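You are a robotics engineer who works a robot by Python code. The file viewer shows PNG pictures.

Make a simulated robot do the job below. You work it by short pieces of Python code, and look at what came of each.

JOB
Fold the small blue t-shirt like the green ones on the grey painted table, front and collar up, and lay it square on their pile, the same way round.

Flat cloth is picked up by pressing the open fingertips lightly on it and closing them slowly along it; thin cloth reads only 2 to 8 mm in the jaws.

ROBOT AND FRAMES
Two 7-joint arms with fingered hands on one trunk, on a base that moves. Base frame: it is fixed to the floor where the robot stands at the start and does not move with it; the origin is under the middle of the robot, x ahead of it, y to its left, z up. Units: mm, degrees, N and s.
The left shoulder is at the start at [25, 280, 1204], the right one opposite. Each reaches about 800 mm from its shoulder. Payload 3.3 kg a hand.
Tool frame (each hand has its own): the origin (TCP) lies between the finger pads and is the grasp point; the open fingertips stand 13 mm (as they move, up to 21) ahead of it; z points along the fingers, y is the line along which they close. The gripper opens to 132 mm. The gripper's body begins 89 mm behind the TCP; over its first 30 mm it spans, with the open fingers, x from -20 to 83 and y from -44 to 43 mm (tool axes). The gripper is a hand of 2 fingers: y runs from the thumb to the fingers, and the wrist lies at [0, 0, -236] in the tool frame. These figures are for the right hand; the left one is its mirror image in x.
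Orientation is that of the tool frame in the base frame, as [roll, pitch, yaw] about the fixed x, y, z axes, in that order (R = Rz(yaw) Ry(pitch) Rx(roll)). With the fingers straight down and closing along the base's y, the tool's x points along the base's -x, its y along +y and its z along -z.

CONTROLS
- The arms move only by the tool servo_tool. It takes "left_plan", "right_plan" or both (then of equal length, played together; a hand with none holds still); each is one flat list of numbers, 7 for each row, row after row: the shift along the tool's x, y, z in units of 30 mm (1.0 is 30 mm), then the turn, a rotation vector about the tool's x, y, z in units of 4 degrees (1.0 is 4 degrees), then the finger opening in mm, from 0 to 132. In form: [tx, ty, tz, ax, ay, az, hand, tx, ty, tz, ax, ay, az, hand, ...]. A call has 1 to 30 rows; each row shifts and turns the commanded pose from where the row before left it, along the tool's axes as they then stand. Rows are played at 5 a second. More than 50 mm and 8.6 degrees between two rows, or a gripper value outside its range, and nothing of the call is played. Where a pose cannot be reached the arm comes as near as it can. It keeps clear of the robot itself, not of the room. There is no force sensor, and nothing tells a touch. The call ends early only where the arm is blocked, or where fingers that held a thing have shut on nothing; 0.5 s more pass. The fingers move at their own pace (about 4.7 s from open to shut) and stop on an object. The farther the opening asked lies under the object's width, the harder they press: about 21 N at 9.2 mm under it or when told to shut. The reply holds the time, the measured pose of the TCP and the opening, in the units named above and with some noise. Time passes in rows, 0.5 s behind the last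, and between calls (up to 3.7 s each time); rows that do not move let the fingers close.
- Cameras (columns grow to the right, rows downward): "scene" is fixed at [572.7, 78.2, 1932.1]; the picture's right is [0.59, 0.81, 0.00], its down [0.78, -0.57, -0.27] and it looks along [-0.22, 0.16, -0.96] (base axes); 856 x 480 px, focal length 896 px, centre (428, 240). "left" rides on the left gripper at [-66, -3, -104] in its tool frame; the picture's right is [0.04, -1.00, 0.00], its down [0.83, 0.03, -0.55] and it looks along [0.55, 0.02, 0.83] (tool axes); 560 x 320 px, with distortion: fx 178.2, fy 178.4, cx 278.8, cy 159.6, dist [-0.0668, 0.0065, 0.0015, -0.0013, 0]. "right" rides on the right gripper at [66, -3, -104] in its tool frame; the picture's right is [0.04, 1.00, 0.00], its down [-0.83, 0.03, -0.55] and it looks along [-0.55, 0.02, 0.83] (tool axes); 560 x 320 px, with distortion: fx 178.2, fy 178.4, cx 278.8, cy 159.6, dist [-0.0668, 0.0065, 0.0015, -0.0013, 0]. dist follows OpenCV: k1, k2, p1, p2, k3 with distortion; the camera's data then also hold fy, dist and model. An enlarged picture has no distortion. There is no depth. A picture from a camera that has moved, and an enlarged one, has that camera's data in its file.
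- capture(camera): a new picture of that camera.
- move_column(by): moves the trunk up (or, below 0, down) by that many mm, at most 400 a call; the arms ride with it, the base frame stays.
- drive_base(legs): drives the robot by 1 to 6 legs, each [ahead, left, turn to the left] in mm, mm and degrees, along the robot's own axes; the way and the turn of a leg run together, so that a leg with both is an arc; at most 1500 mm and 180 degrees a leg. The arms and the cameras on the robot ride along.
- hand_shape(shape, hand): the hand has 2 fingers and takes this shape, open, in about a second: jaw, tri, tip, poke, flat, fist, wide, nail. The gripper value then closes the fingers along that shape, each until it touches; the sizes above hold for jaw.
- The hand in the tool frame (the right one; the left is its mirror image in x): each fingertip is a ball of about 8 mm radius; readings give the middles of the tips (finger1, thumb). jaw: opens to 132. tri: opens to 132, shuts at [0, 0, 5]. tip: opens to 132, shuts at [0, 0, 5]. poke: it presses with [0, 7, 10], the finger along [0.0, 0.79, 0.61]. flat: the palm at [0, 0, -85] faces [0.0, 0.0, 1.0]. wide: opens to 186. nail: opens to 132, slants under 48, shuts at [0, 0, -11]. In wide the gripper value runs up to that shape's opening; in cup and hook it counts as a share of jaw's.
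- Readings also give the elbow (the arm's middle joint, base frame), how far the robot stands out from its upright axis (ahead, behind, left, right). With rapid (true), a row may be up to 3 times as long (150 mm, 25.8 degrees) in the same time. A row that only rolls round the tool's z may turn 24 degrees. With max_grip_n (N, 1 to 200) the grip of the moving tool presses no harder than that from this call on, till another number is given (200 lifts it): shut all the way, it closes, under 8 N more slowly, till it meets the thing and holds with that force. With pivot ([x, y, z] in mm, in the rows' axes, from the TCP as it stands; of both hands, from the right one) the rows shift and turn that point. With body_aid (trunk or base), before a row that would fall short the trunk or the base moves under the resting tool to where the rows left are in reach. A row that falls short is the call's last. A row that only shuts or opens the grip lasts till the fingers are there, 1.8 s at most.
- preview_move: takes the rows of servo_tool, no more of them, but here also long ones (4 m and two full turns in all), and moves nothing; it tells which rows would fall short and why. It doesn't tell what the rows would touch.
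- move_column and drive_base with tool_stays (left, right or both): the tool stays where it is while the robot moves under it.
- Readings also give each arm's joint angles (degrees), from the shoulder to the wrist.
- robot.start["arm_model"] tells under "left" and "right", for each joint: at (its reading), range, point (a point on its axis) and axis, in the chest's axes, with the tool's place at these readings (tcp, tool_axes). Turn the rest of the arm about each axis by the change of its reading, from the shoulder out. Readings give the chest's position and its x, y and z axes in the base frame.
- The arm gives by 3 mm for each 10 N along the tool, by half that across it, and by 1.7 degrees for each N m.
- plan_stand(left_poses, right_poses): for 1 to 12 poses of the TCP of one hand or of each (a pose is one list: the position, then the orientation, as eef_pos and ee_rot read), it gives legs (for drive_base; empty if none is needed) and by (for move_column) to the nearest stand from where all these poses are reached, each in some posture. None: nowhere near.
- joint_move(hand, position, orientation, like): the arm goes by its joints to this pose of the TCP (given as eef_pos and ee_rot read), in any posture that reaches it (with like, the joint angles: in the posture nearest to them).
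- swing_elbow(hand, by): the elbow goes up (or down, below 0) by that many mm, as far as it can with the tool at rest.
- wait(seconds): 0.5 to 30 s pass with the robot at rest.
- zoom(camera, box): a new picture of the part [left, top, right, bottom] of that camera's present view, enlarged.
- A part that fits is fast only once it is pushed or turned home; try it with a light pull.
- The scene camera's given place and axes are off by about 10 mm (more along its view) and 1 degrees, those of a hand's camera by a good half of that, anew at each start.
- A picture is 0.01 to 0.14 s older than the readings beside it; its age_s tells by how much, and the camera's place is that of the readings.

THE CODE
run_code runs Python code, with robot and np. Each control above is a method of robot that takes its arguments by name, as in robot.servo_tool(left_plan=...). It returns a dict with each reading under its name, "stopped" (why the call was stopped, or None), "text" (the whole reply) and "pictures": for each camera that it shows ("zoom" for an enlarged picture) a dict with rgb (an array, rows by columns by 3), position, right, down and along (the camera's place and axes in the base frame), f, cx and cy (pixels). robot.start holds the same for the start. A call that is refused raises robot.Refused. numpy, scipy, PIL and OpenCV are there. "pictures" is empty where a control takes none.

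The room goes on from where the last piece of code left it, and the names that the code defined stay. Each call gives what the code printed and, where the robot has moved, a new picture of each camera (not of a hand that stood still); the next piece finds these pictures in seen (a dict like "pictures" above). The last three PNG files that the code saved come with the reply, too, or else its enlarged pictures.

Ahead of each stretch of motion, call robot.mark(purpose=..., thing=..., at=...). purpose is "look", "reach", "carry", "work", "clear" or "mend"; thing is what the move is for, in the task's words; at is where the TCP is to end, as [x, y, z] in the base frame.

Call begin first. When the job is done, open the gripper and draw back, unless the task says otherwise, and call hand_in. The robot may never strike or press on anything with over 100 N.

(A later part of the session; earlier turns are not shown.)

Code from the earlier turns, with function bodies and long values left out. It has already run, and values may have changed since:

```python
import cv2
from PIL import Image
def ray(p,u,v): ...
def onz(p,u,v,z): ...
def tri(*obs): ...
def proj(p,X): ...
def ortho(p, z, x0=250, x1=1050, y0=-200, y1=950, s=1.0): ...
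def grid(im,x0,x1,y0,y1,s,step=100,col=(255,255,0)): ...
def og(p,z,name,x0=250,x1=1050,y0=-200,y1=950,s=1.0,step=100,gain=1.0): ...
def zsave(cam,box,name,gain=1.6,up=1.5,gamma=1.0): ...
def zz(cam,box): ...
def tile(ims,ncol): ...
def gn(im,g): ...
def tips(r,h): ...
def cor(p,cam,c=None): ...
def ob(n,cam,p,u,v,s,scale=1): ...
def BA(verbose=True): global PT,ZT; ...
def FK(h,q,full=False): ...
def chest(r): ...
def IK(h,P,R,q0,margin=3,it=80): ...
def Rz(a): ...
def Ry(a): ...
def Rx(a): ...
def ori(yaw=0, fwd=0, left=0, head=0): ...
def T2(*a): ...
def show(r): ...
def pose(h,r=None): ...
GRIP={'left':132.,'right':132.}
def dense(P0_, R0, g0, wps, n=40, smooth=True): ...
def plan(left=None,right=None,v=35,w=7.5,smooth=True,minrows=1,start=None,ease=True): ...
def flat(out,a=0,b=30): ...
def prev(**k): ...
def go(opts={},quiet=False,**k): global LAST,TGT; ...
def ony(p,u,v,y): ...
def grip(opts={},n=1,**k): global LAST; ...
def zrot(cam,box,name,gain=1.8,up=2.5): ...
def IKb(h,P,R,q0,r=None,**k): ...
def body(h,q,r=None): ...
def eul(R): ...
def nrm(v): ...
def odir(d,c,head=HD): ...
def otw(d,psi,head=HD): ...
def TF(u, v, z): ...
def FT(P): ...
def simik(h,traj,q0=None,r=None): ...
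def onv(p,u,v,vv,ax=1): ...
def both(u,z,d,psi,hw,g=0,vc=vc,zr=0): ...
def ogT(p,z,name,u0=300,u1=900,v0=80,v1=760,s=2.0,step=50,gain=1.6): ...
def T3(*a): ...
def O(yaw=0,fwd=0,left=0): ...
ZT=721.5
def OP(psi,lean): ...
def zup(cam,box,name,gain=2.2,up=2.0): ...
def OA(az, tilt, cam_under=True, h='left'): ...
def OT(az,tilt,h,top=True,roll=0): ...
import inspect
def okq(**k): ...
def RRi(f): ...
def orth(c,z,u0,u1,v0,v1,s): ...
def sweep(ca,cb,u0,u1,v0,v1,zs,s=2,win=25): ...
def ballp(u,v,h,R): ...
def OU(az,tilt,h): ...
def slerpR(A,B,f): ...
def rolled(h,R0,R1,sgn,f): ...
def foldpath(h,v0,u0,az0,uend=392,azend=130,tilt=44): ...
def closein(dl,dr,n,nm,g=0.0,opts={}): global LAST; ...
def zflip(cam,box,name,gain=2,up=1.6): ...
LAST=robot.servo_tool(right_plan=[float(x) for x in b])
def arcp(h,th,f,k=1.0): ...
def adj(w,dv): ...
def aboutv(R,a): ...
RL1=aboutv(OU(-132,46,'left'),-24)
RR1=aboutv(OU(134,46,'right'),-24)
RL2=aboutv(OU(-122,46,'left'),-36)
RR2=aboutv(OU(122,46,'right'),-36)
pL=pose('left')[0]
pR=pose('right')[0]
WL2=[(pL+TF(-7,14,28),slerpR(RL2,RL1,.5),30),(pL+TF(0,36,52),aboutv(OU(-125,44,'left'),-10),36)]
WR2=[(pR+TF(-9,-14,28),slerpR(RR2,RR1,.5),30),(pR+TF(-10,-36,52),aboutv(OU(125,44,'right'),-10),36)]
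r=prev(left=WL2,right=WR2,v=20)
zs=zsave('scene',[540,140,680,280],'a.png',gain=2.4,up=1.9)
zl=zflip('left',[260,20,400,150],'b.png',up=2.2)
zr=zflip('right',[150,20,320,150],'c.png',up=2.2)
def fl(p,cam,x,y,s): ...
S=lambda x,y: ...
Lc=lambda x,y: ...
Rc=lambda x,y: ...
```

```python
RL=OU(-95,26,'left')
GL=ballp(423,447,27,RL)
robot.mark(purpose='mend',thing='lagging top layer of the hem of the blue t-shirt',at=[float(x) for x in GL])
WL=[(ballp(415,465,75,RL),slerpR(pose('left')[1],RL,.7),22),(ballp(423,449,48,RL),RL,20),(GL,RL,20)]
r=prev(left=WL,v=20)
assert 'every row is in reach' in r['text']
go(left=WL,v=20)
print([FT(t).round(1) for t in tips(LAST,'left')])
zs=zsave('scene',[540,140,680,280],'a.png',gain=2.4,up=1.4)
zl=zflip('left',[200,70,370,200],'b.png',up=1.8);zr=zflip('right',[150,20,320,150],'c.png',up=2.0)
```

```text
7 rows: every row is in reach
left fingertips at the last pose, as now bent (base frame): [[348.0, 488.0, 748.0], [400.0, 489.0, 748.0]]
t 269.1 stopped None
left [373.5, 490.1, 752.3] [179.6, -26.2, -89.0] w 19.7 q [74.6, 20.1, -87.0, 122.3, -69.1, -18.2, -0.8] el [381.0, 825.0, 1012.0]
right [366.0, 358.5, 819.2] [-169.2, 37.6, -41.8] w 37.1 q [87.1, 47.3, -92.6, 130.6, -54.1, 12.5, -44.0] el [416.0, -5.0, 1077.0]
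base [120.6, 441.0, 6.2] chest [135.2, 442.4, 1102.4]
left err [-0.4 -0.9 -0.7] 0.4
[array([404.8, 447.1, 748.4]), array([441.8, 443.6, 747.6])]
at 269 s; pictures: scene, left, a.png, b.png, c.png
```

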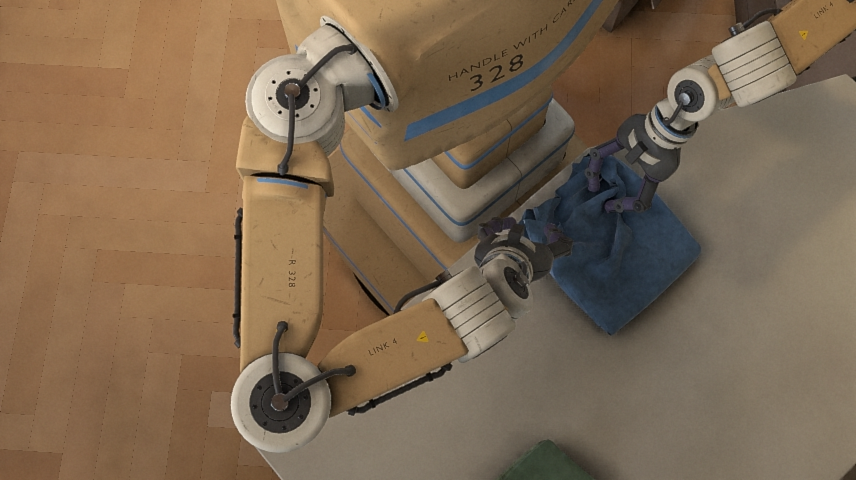

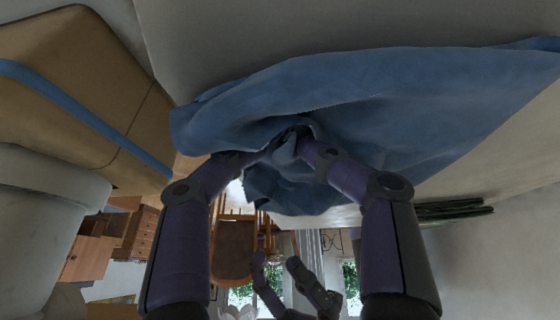

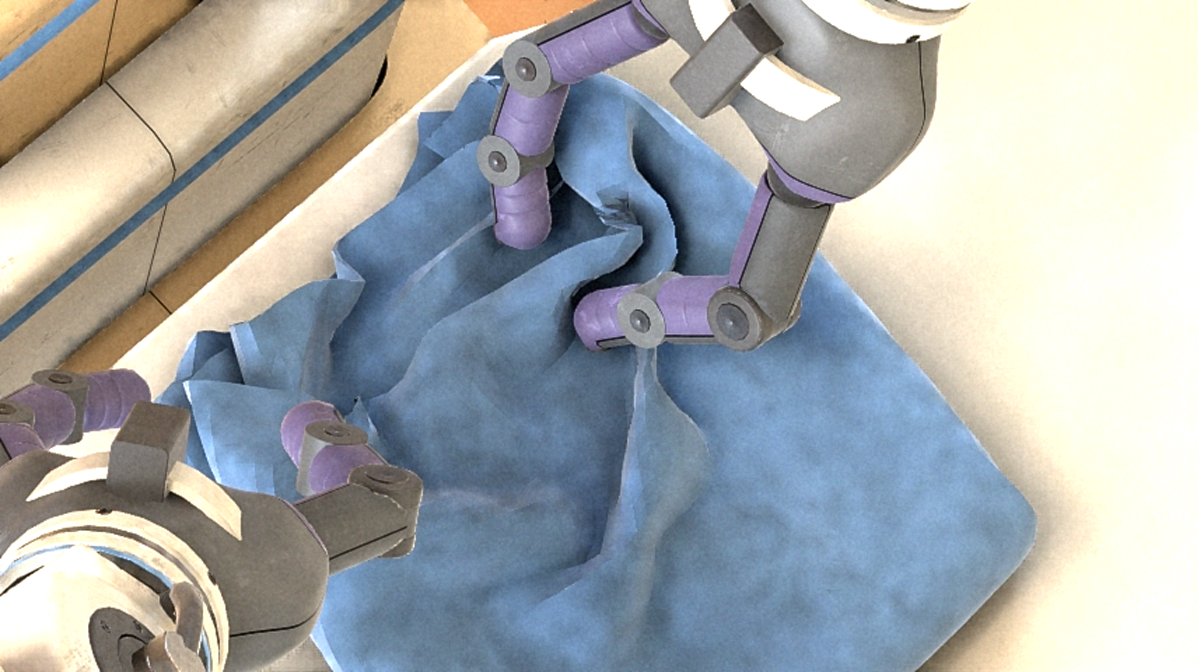

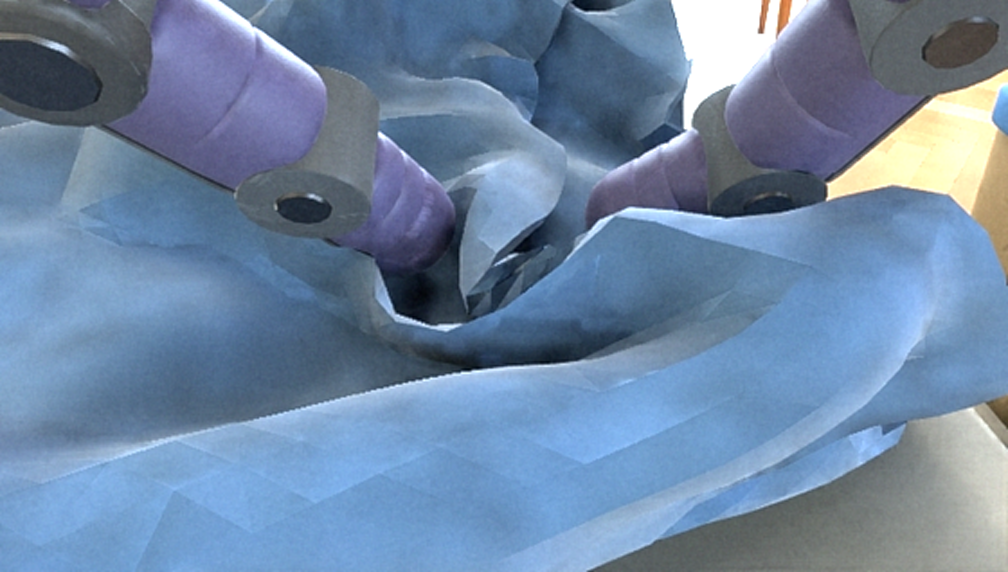

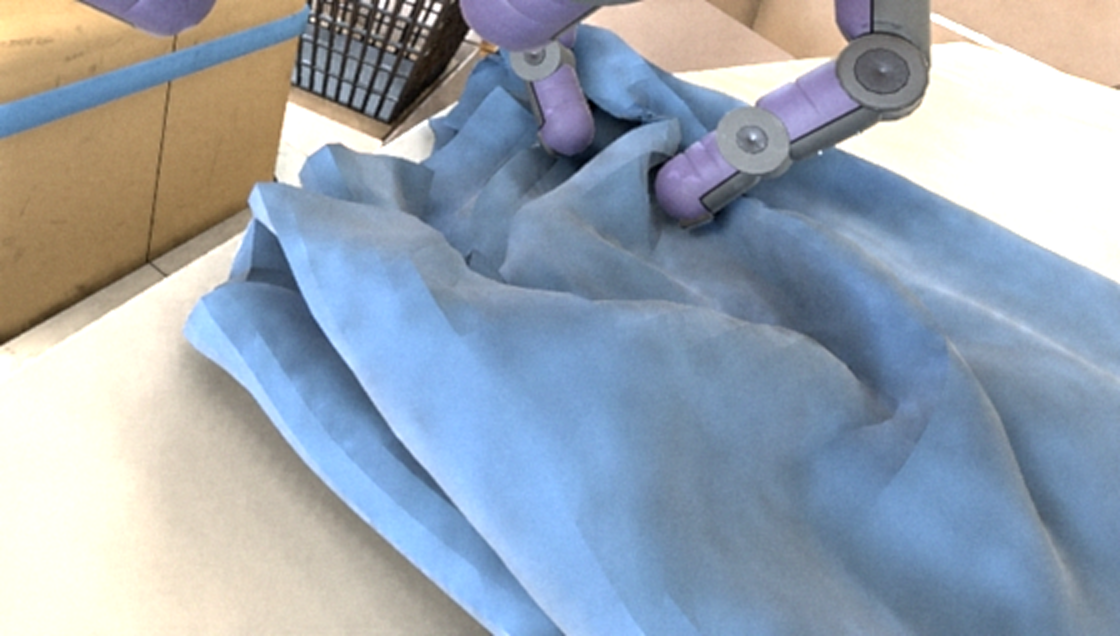

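```python
grip(left=0,n=2)
WL=[(ballp(417,446,42,RL),RL,0),(ballp(394,440,48,RL),RL,0)]
r=prev(left=WL,v=12)
assert 'every row is in reach' in r['text']
go(left=WL,v=12)
zs=zsave('scene',[530,130,720,340],'a.png',gain=2.4,up=1.6)
zl=zflip('left',[160,30,440,200],'b.png',up=1.8);zr=zflip('right',[110,0,330,160],'c.png',up=2.0)
```

```text
t 270.9 stopped None
left [373.4, 490.2, 752.5] [179.6, -26.3, -89.0] w 0.0 q [74.6, 20.1, -86.9, 122.4, -69.1, -18.2, -0.7] el [381.0, 825.0, 1012.0]
right [366.0, 358.4, 819.2] [-169.2, 37.6, -41.8] w 37.1 q [87.1, 47.3, -92.6, 130.5, -54.1, 12.5, -44.0] el [416.0, -5.0, 1077.0]
base [120.6, 441.0, 6.2] chest [135.2, 442.3, 1102.4]
5 rows: every row is in reach
left fingertips at the last pose, as now bent (base frame): [[337.0, 478.0, 767.0], [351.0, 479.0, 768.0]]
t 272.8 stopped None
left [346.3, 481.0, 774.2] [179.9, -25.8, -89.1] w 0.0 q [80.9, 16.2, -90.2, 129.9, -69.2, -18.8, 12.2] el [395.0, 807.0, 1040.0]
right [366.1, 358.4, 819.1] [-169.2, 37.6, -41.9] w 37.1 q [87.1, 47.3, -92.6, 130.5, -54.1, 12.5, -44.0] el [416.0, -5.0, 1077.0]
base [120.6, 441.0, 6.2] chest [135.2, 442.2, 1102.6]
left err [0.5 0.  0.2] 0.3
at 274 s; pictures: scene, left, a.png, b.png, c.png
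```

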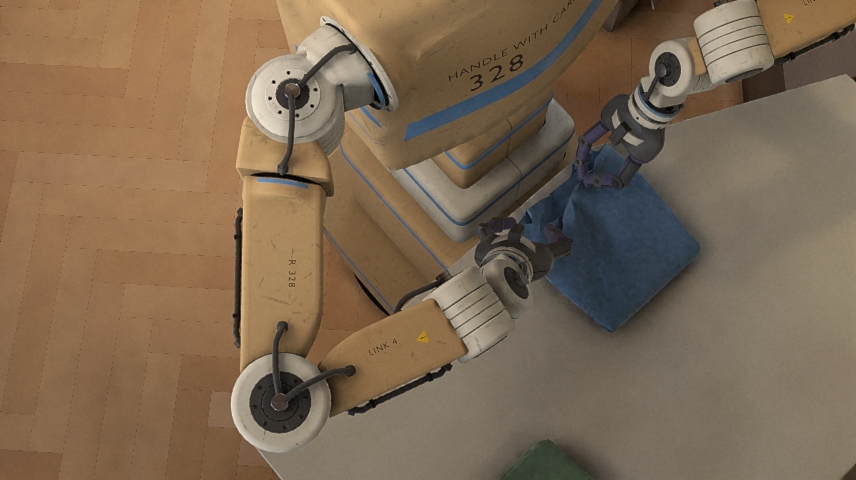

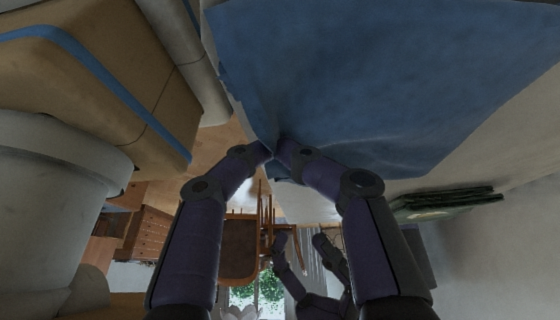

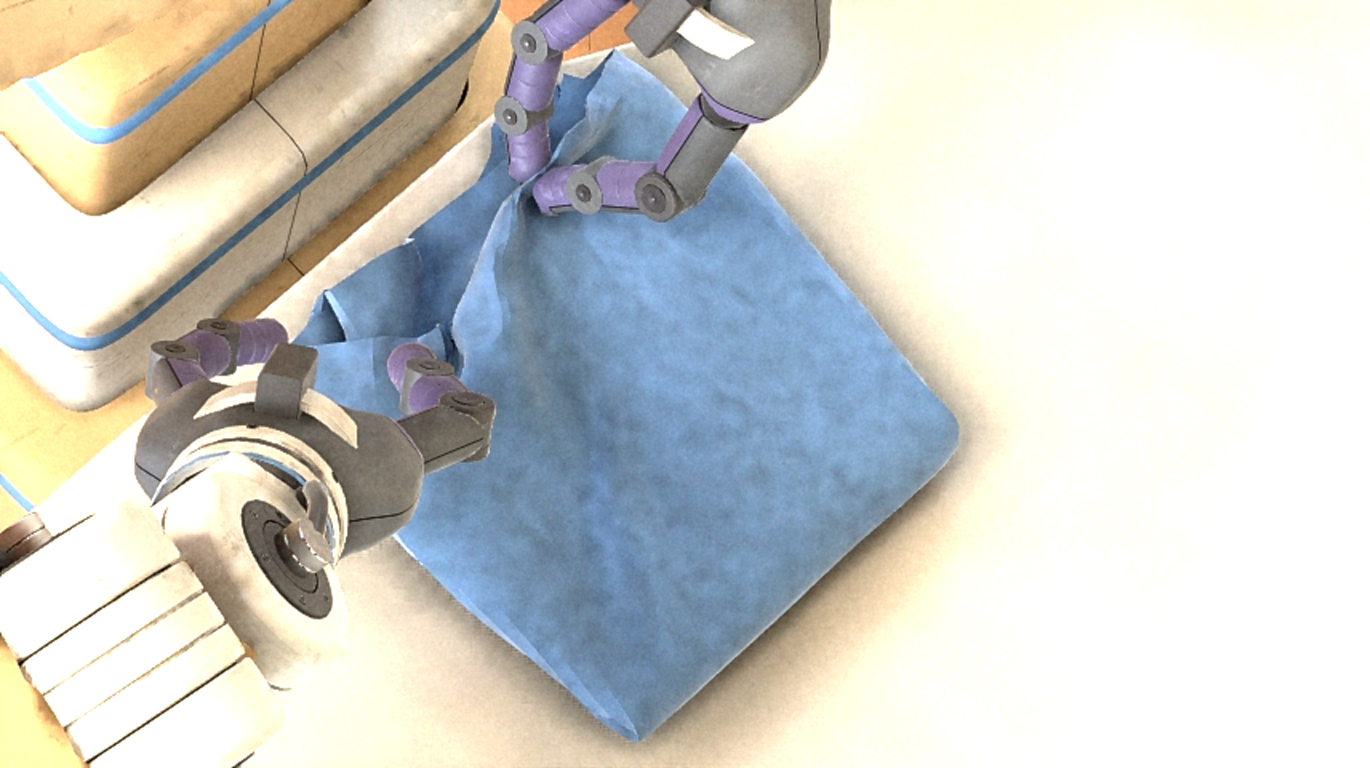

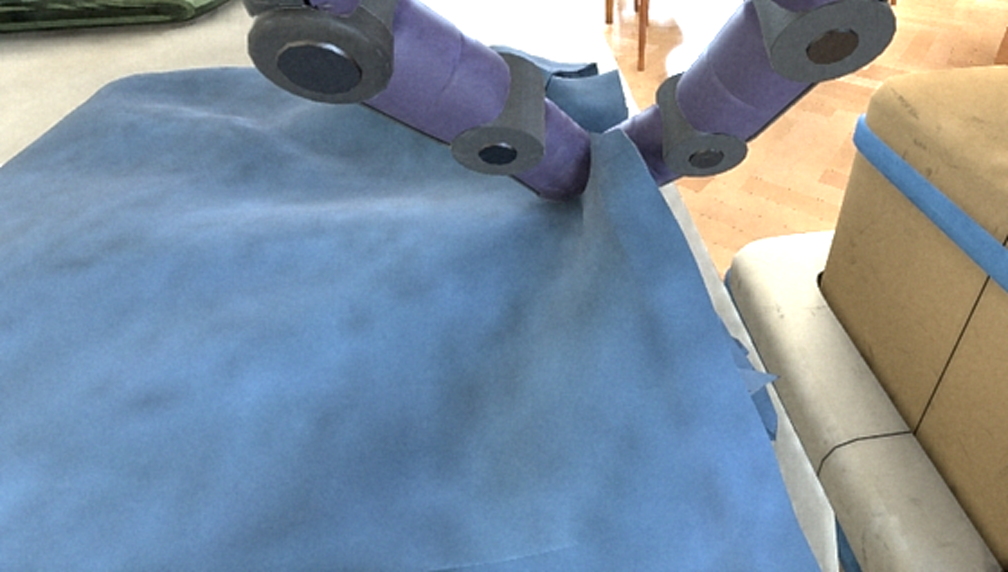

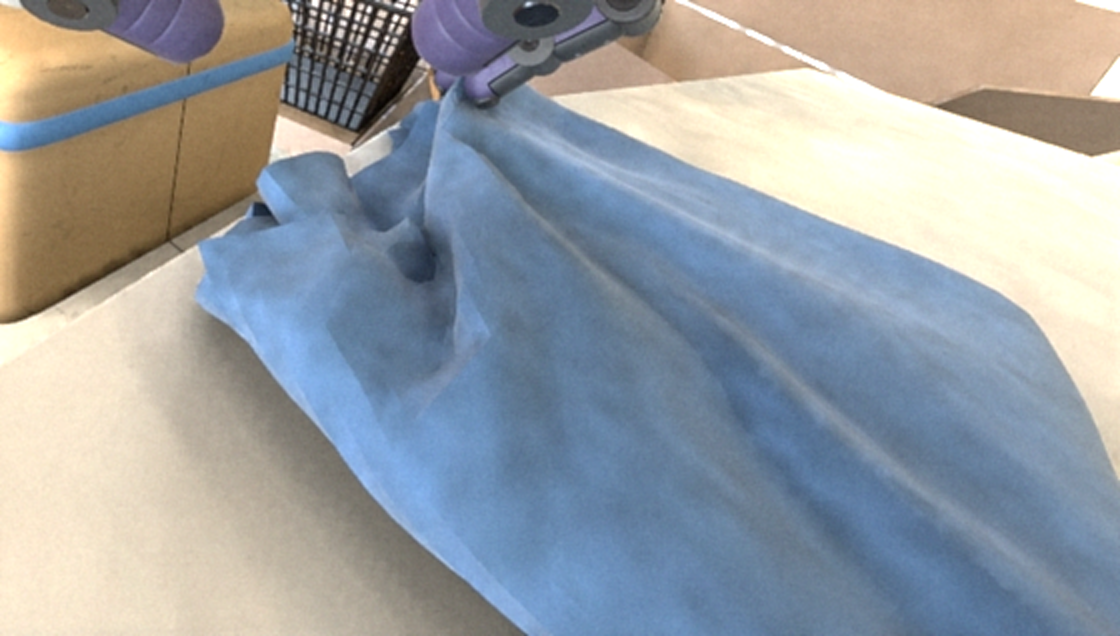

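```python
zs=zsave('scene',[520,180,620,270],'a.png',gain=2.4,up=1.5)
zr=zflip('right',[215,50,320,150],'c.png',up=2.2)
ogT(cor(zz('scene',[490,120,740,350]),'scene'),ZT+22,'b.png',u0=330,u1=620,v0=280,v1=560,s=3.6,gain=2)
```

```text
at 276 s; pictures: a.png, c.png, b.png
```

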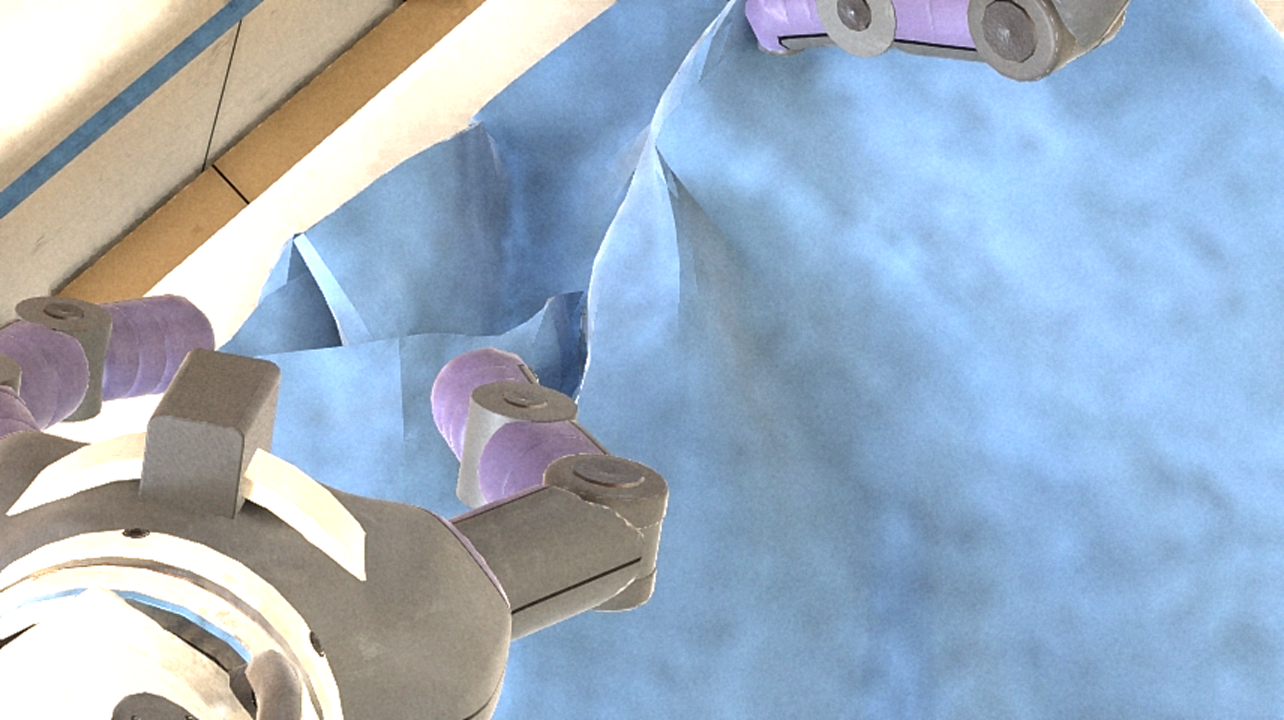

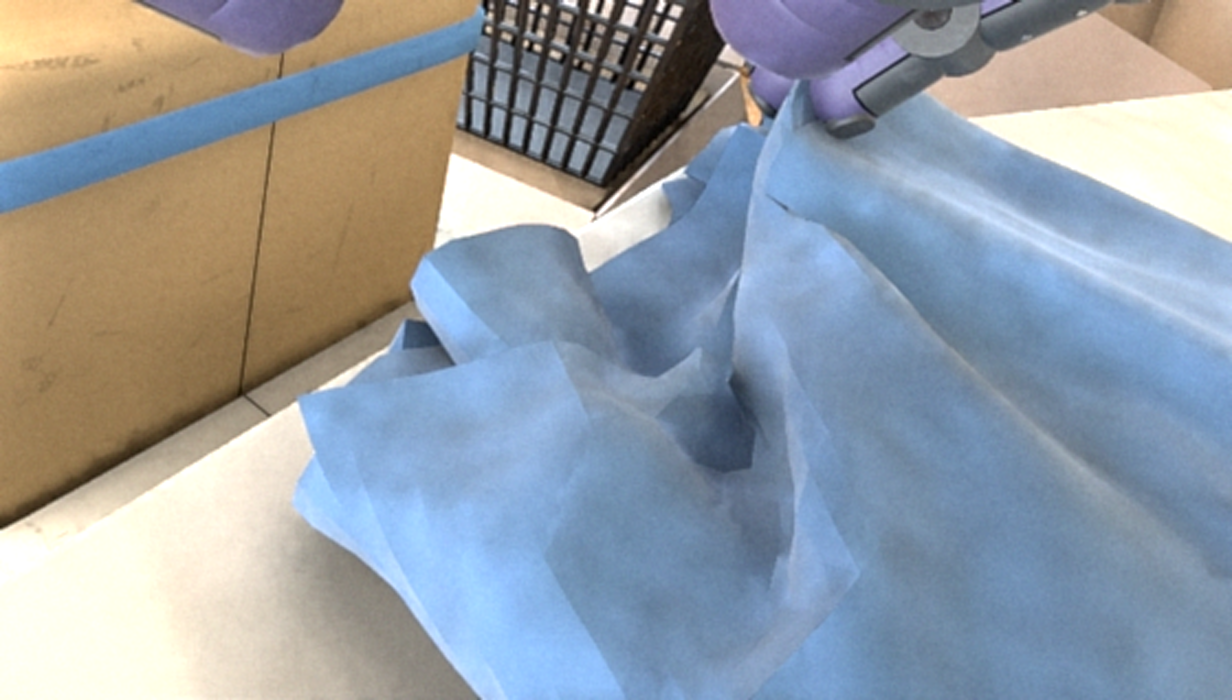

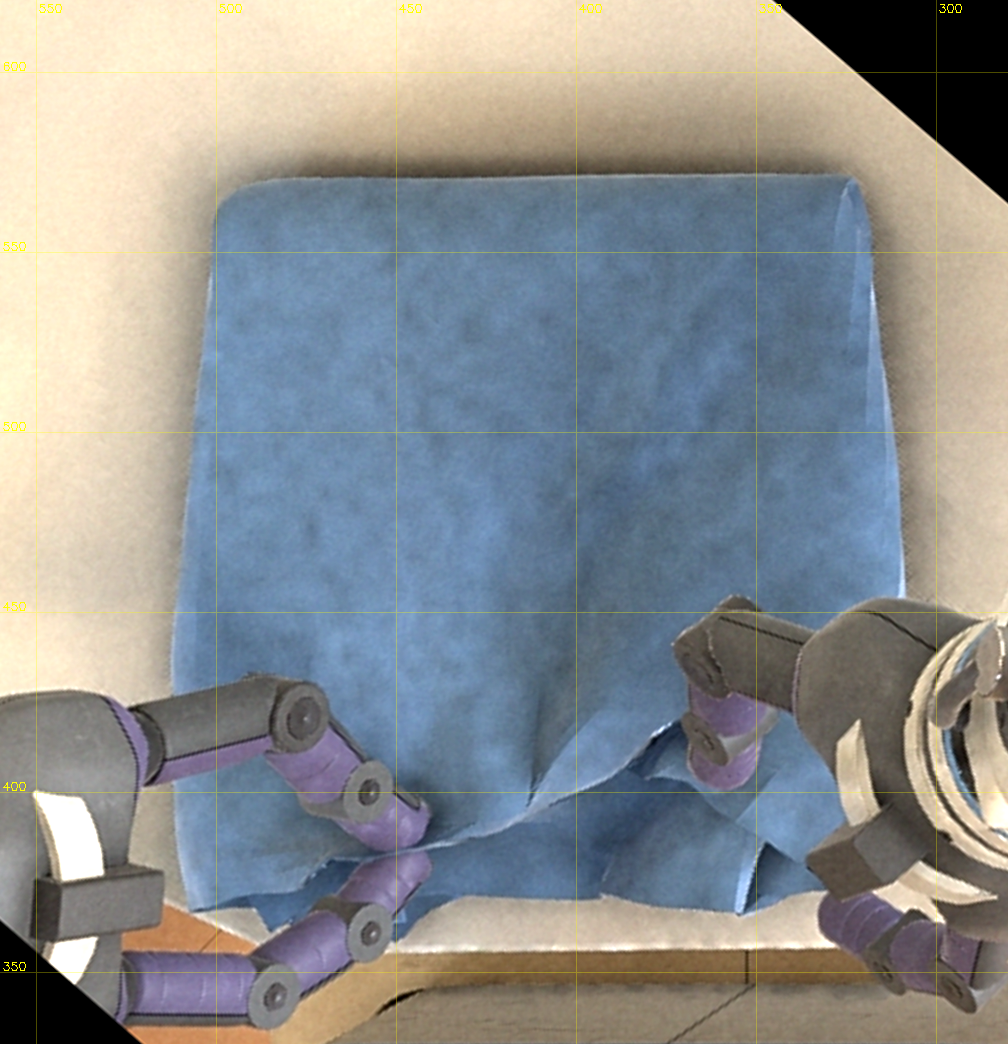

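```python
WL=[(ballp(395,430,45,RL),RL,0),(ballp(393,426,31,RL),RL,0)]
r=prev(left=WL,v=10)
assert 'every row is in reach' in r['text']
go(left=WL,v=10,quiet=True)
robot.mark(purpose='clear',thing='hem of the blue t-shirt',at=[float(x) for x in ballp(398,480,85,RL)])
GRIP['left']=18
go(left=[(ballp(389,426,37,RL),RL,18)],minrows=3,quiet=True)
RLg=OU(-143,42,'left');RRg=OU(143,42,'right')
WL=[(ballp(389,436,62,RL),slerpR(RL,RLg,.15),30),(ballp(392,470,82,RL),slerpR(RL,RLg,.6),50),(TF(398,497,800),RLg,56)]
pR,R0=pose('right')
WR=[(pR,slerpR(R0,RRg,.15),40),(pR+TF(0,-4,-4),slerpR(R0,RRg,.6),50),(TF(398,310,800),RRg,56)]
r=prev(left=WL,right=WR,v=22)
if 'every row is in reach' in r['text']: go(left=WL,right=WR,v=22)
zs=zz('scene',[490,120,740,350]);ogT(cor(zs,'scene'),ZT+18,'a.png',u0=330,u1=620,v0=270,v1=560,s=3.6,step=25,gain=2)
zl=zflip('left',[160,0,440,180],'b.png',up=2);zr=zflip('right',[120,0,400,180],'c.png',up=2.0)
for h in('left','right'): print([FT(t).round(1) for t in tips(LAST,h)])
```

```text
4 rows: every row is in reach
left fingertips at the last pose, as now bent (base frame): [[338.0, 464.0, 750.0], [348.0, 466.0, 753.0]]
8 rows: every row is in reach
left fingertips at the last pose, as now bent (base frame): [[330.0, 546.0, 796.0], [354.0, 521.0, 796.0]]
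right fingertips at the last pose, as now bent (base frame): [[347.0, 330.0, 797.0], [375.0, 375.0, 796.0]]
t 280.6 stopped None
left [344.1, 536.2, 800.0] [179.9, -42.3, -136.6] w 55.7 q [82.9, 26.1, -89.7, 105.8, -68.5, 27.2, -60.0] el [379.0, 854.0, 1053.0]
right [363.8, 350.3, 800.6] [179.4, 42.3, -31.5] w 55.7 q [89.1, 33.5, -98.5, 109.7, -63.3, 31.6, -62.8] el [451.0, 56.0, 1079.0]
base [120.6, 441.0, 6.2] chest [135.7, 442.9, 1102.6]
left err [0.2 0.3 0. ] 0.5
right err [0.4 0.4 0.6] 0.5
[array([374.7, 522.3, 796.1]), array([417.8, 466.3, 796.1])]
[array([374.1, 284.8, 797.6]), array([417.5, 341.2, 796.9])]
at 281 s; pictures: scene, right, left, a.png, b.png, c.png
```

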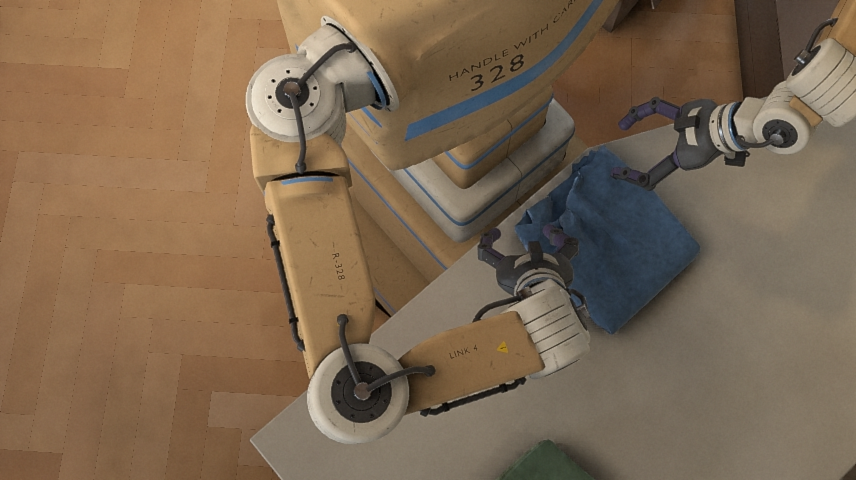

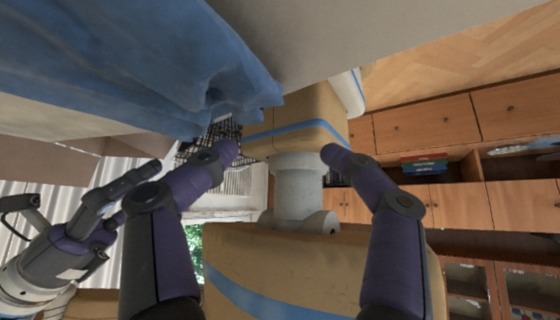

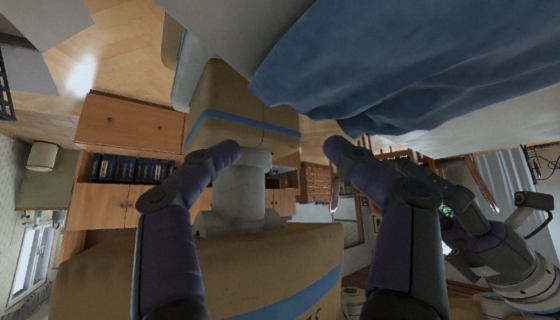

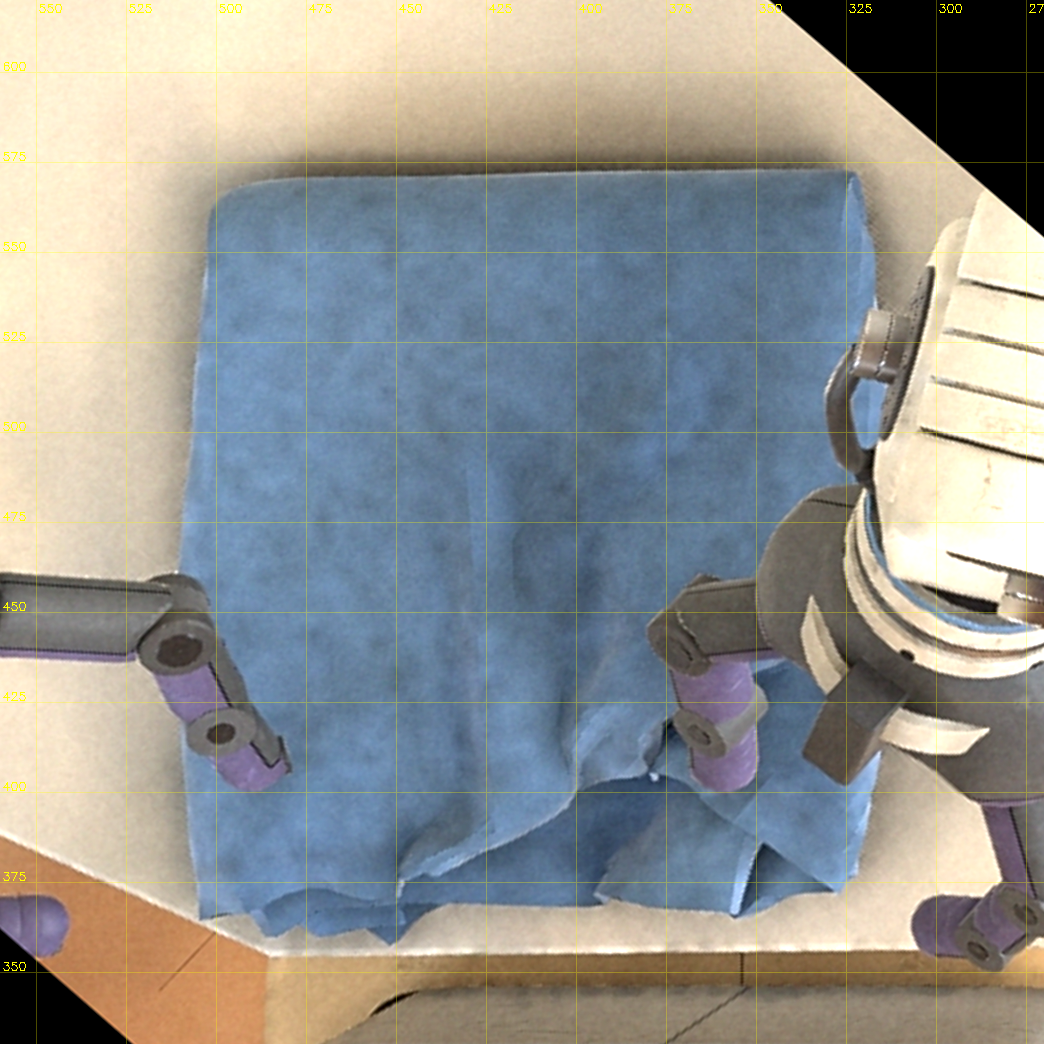

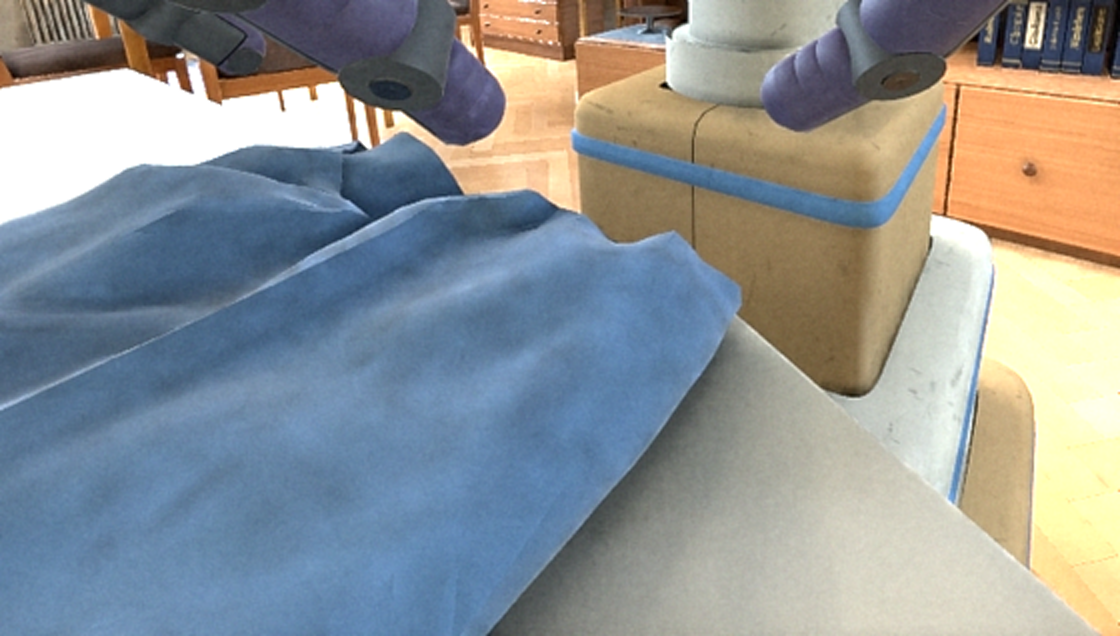

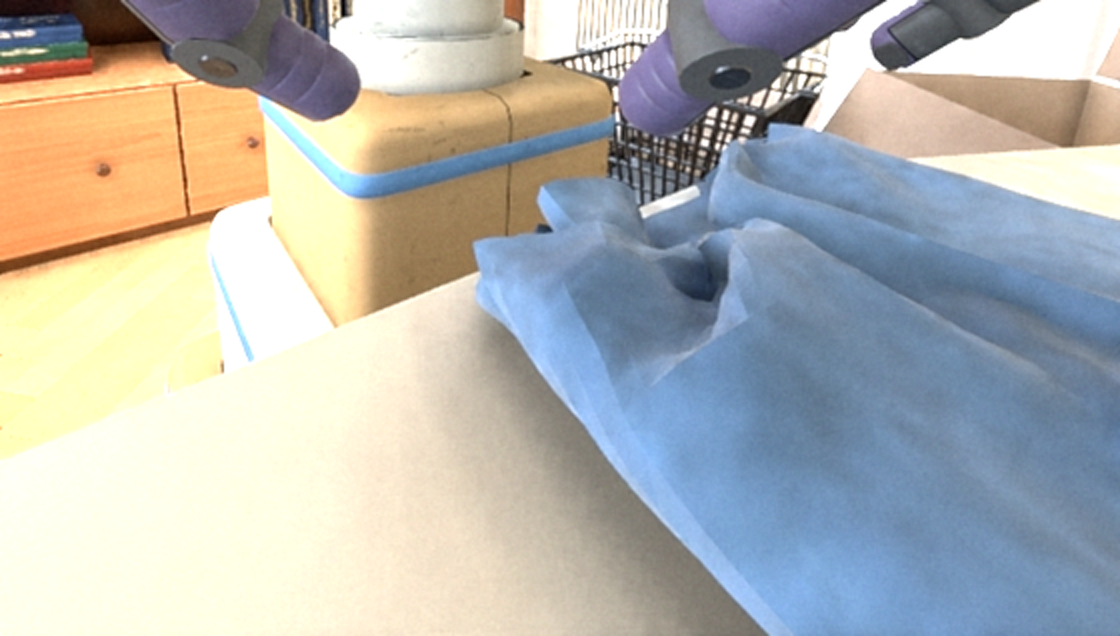

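```python
st=robot.start
print(st['stands out'],LAST['stands out'],st['robot x, y, heading'])
P=st['pictures']
Image.fromarray(cv2.resize(gn(P['scene']['rgb'],1.6),None,fx=1.5,fy=1.5)).save('a.png')
Image.fromarray(np.vstack([cv2.resize(gn(P[k]['rgb'],1.6),None,fx=2,fy=2) for k in('left','right')])).save('b.png')
z=zsave('scene',[280,100,580,350],'c.png',gain=2,up=1.5)
```

```text
[480.0, 280.0, 510.0, 340.0] [420.0, 310.0, 440.0, 480.0] [-0.1, -0.4, 0.1]
at 281 s; pictures: a.png, b.png, c.png
```

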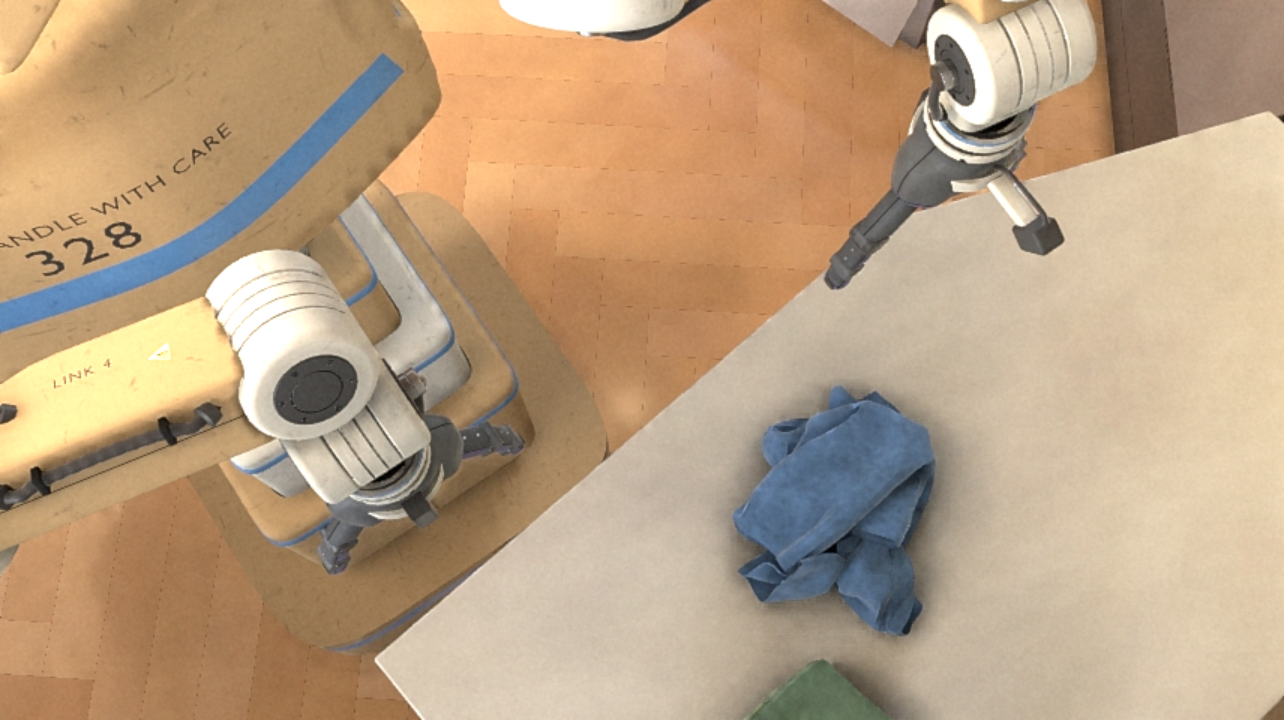

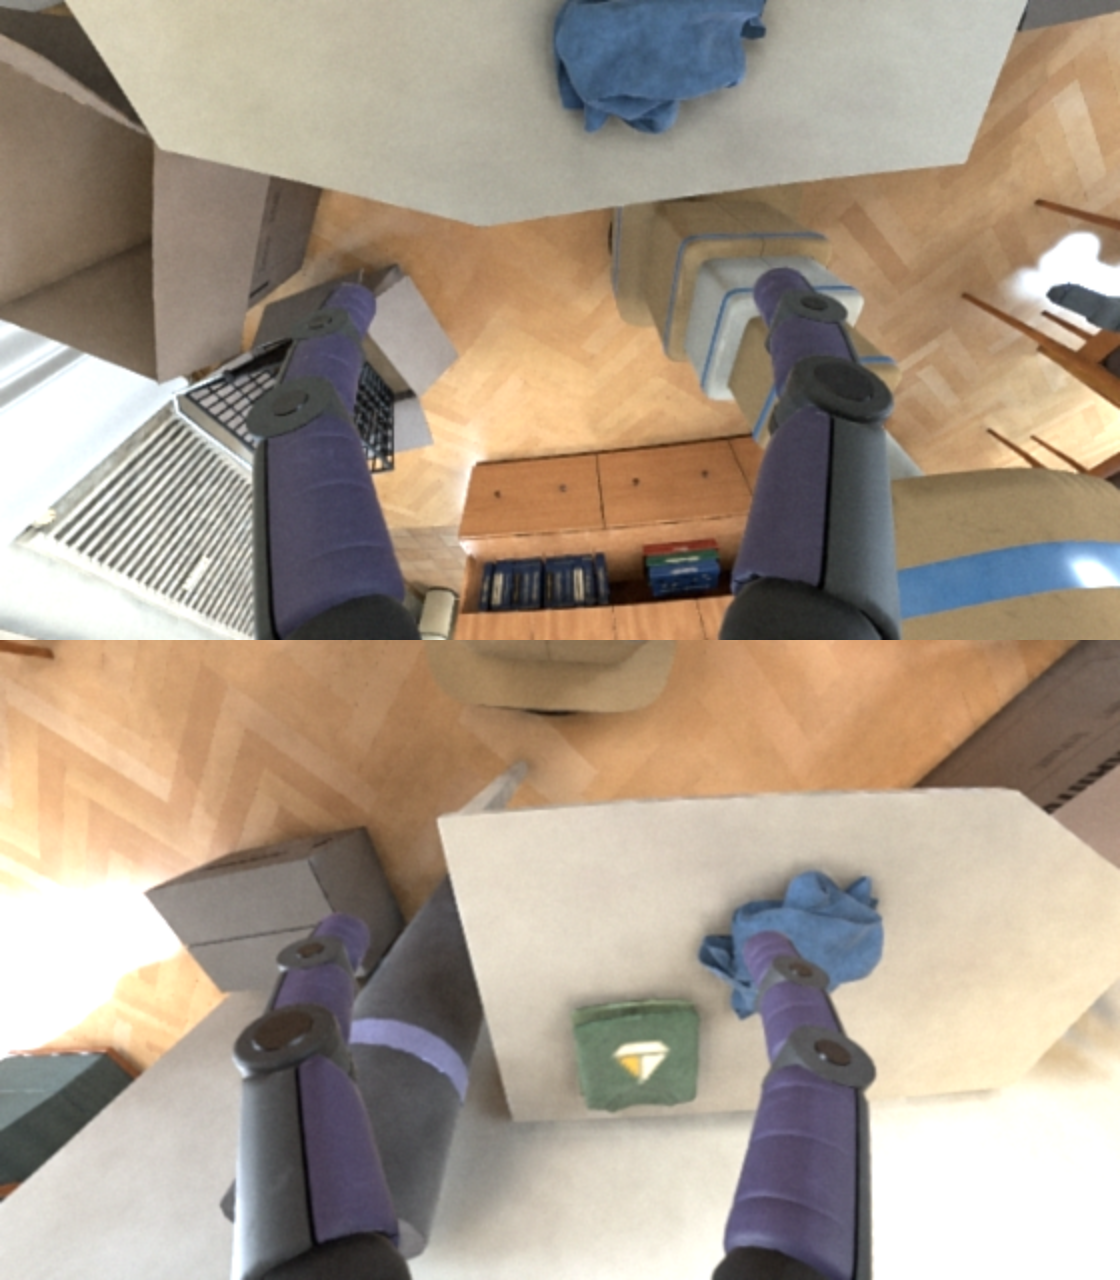

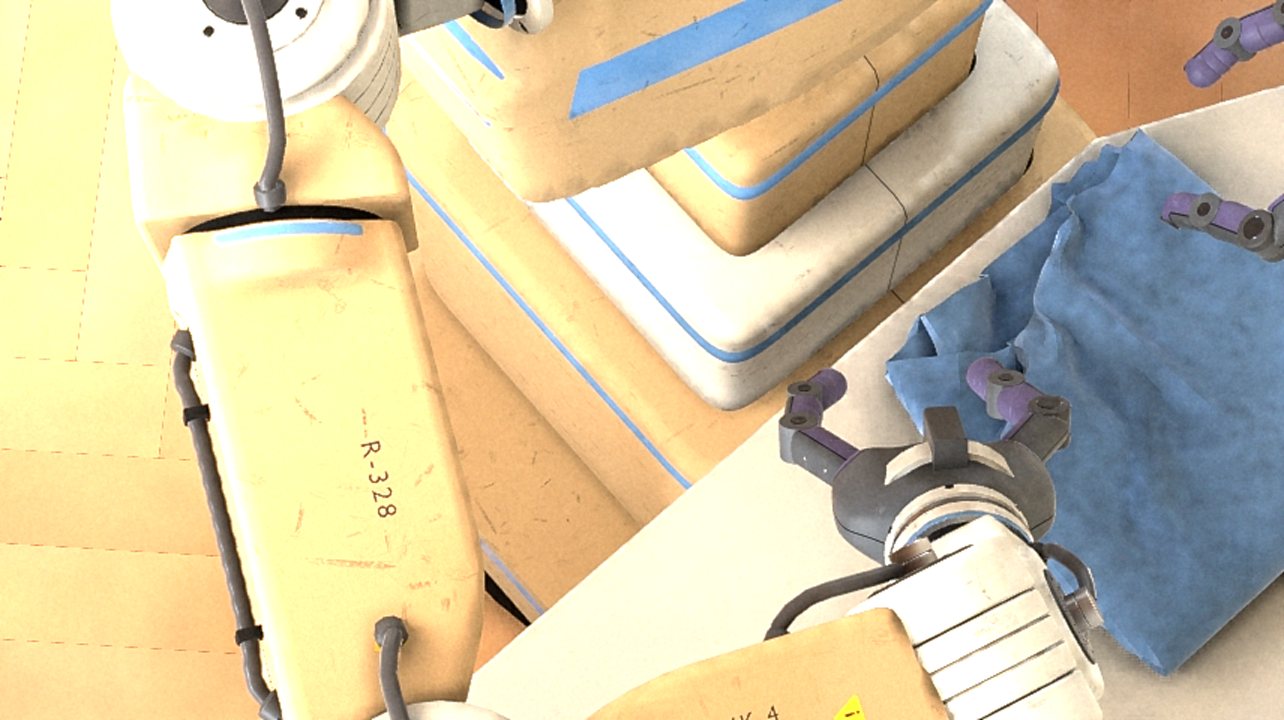

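```python
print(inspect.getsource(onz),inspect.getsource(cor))
cr=cor(P['right'],'right');cs=cor(P['scene'],'scene');cl=cor(P['left'],'left')
im=gn(P['right']['rgb'],1.6)[0:110,190:370];Image.fromarray(cv2.resize(im,None,fx=7,fy=7,interpolation=cv2.INTER_CUBIC)).save('a.png')
for nm,(x,y) in dict(footL=(257,62),footR=(265,64),footTop=(262,60),wheel=(272,36)).items():
    p=onz(cr,x,y,0);print(nm,p.round(0),FT(p).round(0))
for z in(100,150,200,250):
    print(z,[onz(cs,x/1.5,y/1.5,z)[:2].round(0) for x,y in((190,480),(262,600),(330,647),(470,567),(604,430),(580,375),(460,215))],[onz(cr,x/2,(y-640)/2,z)[:2].round(0) for x,y in((425,660),(470,705),(620,708),(673,660))])
print(st['right_eef_pos'],P['right']['position'])
```

```text
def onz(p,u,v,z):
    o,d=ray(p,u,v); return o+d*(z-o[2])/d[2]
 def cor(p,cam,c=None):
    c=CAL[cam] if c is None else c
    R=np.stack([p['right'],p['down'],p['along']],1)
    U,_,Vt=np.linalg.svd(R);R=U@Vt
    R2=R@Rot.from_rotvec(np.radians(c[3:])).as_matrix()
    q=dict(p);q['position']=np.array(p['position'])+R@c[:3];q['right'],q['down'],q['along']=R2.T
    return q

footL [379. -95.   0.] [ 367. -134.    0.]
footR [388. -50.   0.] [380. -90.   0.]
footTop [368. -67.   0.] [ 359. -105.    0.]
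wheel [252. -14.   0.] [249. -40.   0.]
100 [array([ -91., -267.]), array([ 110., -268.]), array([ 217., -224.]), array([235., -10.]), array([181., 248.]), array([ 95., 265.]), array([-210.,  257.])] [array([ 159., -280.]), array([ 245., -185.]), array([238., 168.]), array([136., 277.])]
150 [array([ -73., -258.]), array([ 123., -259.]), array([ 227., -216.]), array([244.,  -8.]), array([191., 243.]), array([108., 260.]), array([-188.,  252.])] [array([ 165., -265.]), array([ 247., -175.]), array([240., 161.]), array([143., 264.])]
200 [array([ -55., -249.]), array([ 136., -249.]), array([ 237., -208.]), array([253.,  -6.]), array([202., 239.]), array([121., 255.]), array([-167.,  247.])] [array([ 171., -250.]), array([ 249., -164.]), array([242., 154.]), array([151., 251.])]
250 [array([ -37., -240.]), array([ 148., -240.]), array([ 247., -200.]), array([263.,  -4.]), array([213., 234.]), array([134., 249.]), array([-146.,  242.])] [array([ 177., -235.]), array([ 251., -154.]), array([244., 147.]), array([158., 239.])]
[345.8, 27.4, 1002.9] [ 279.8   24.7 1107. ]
at 281 s; pictures: a.png
```

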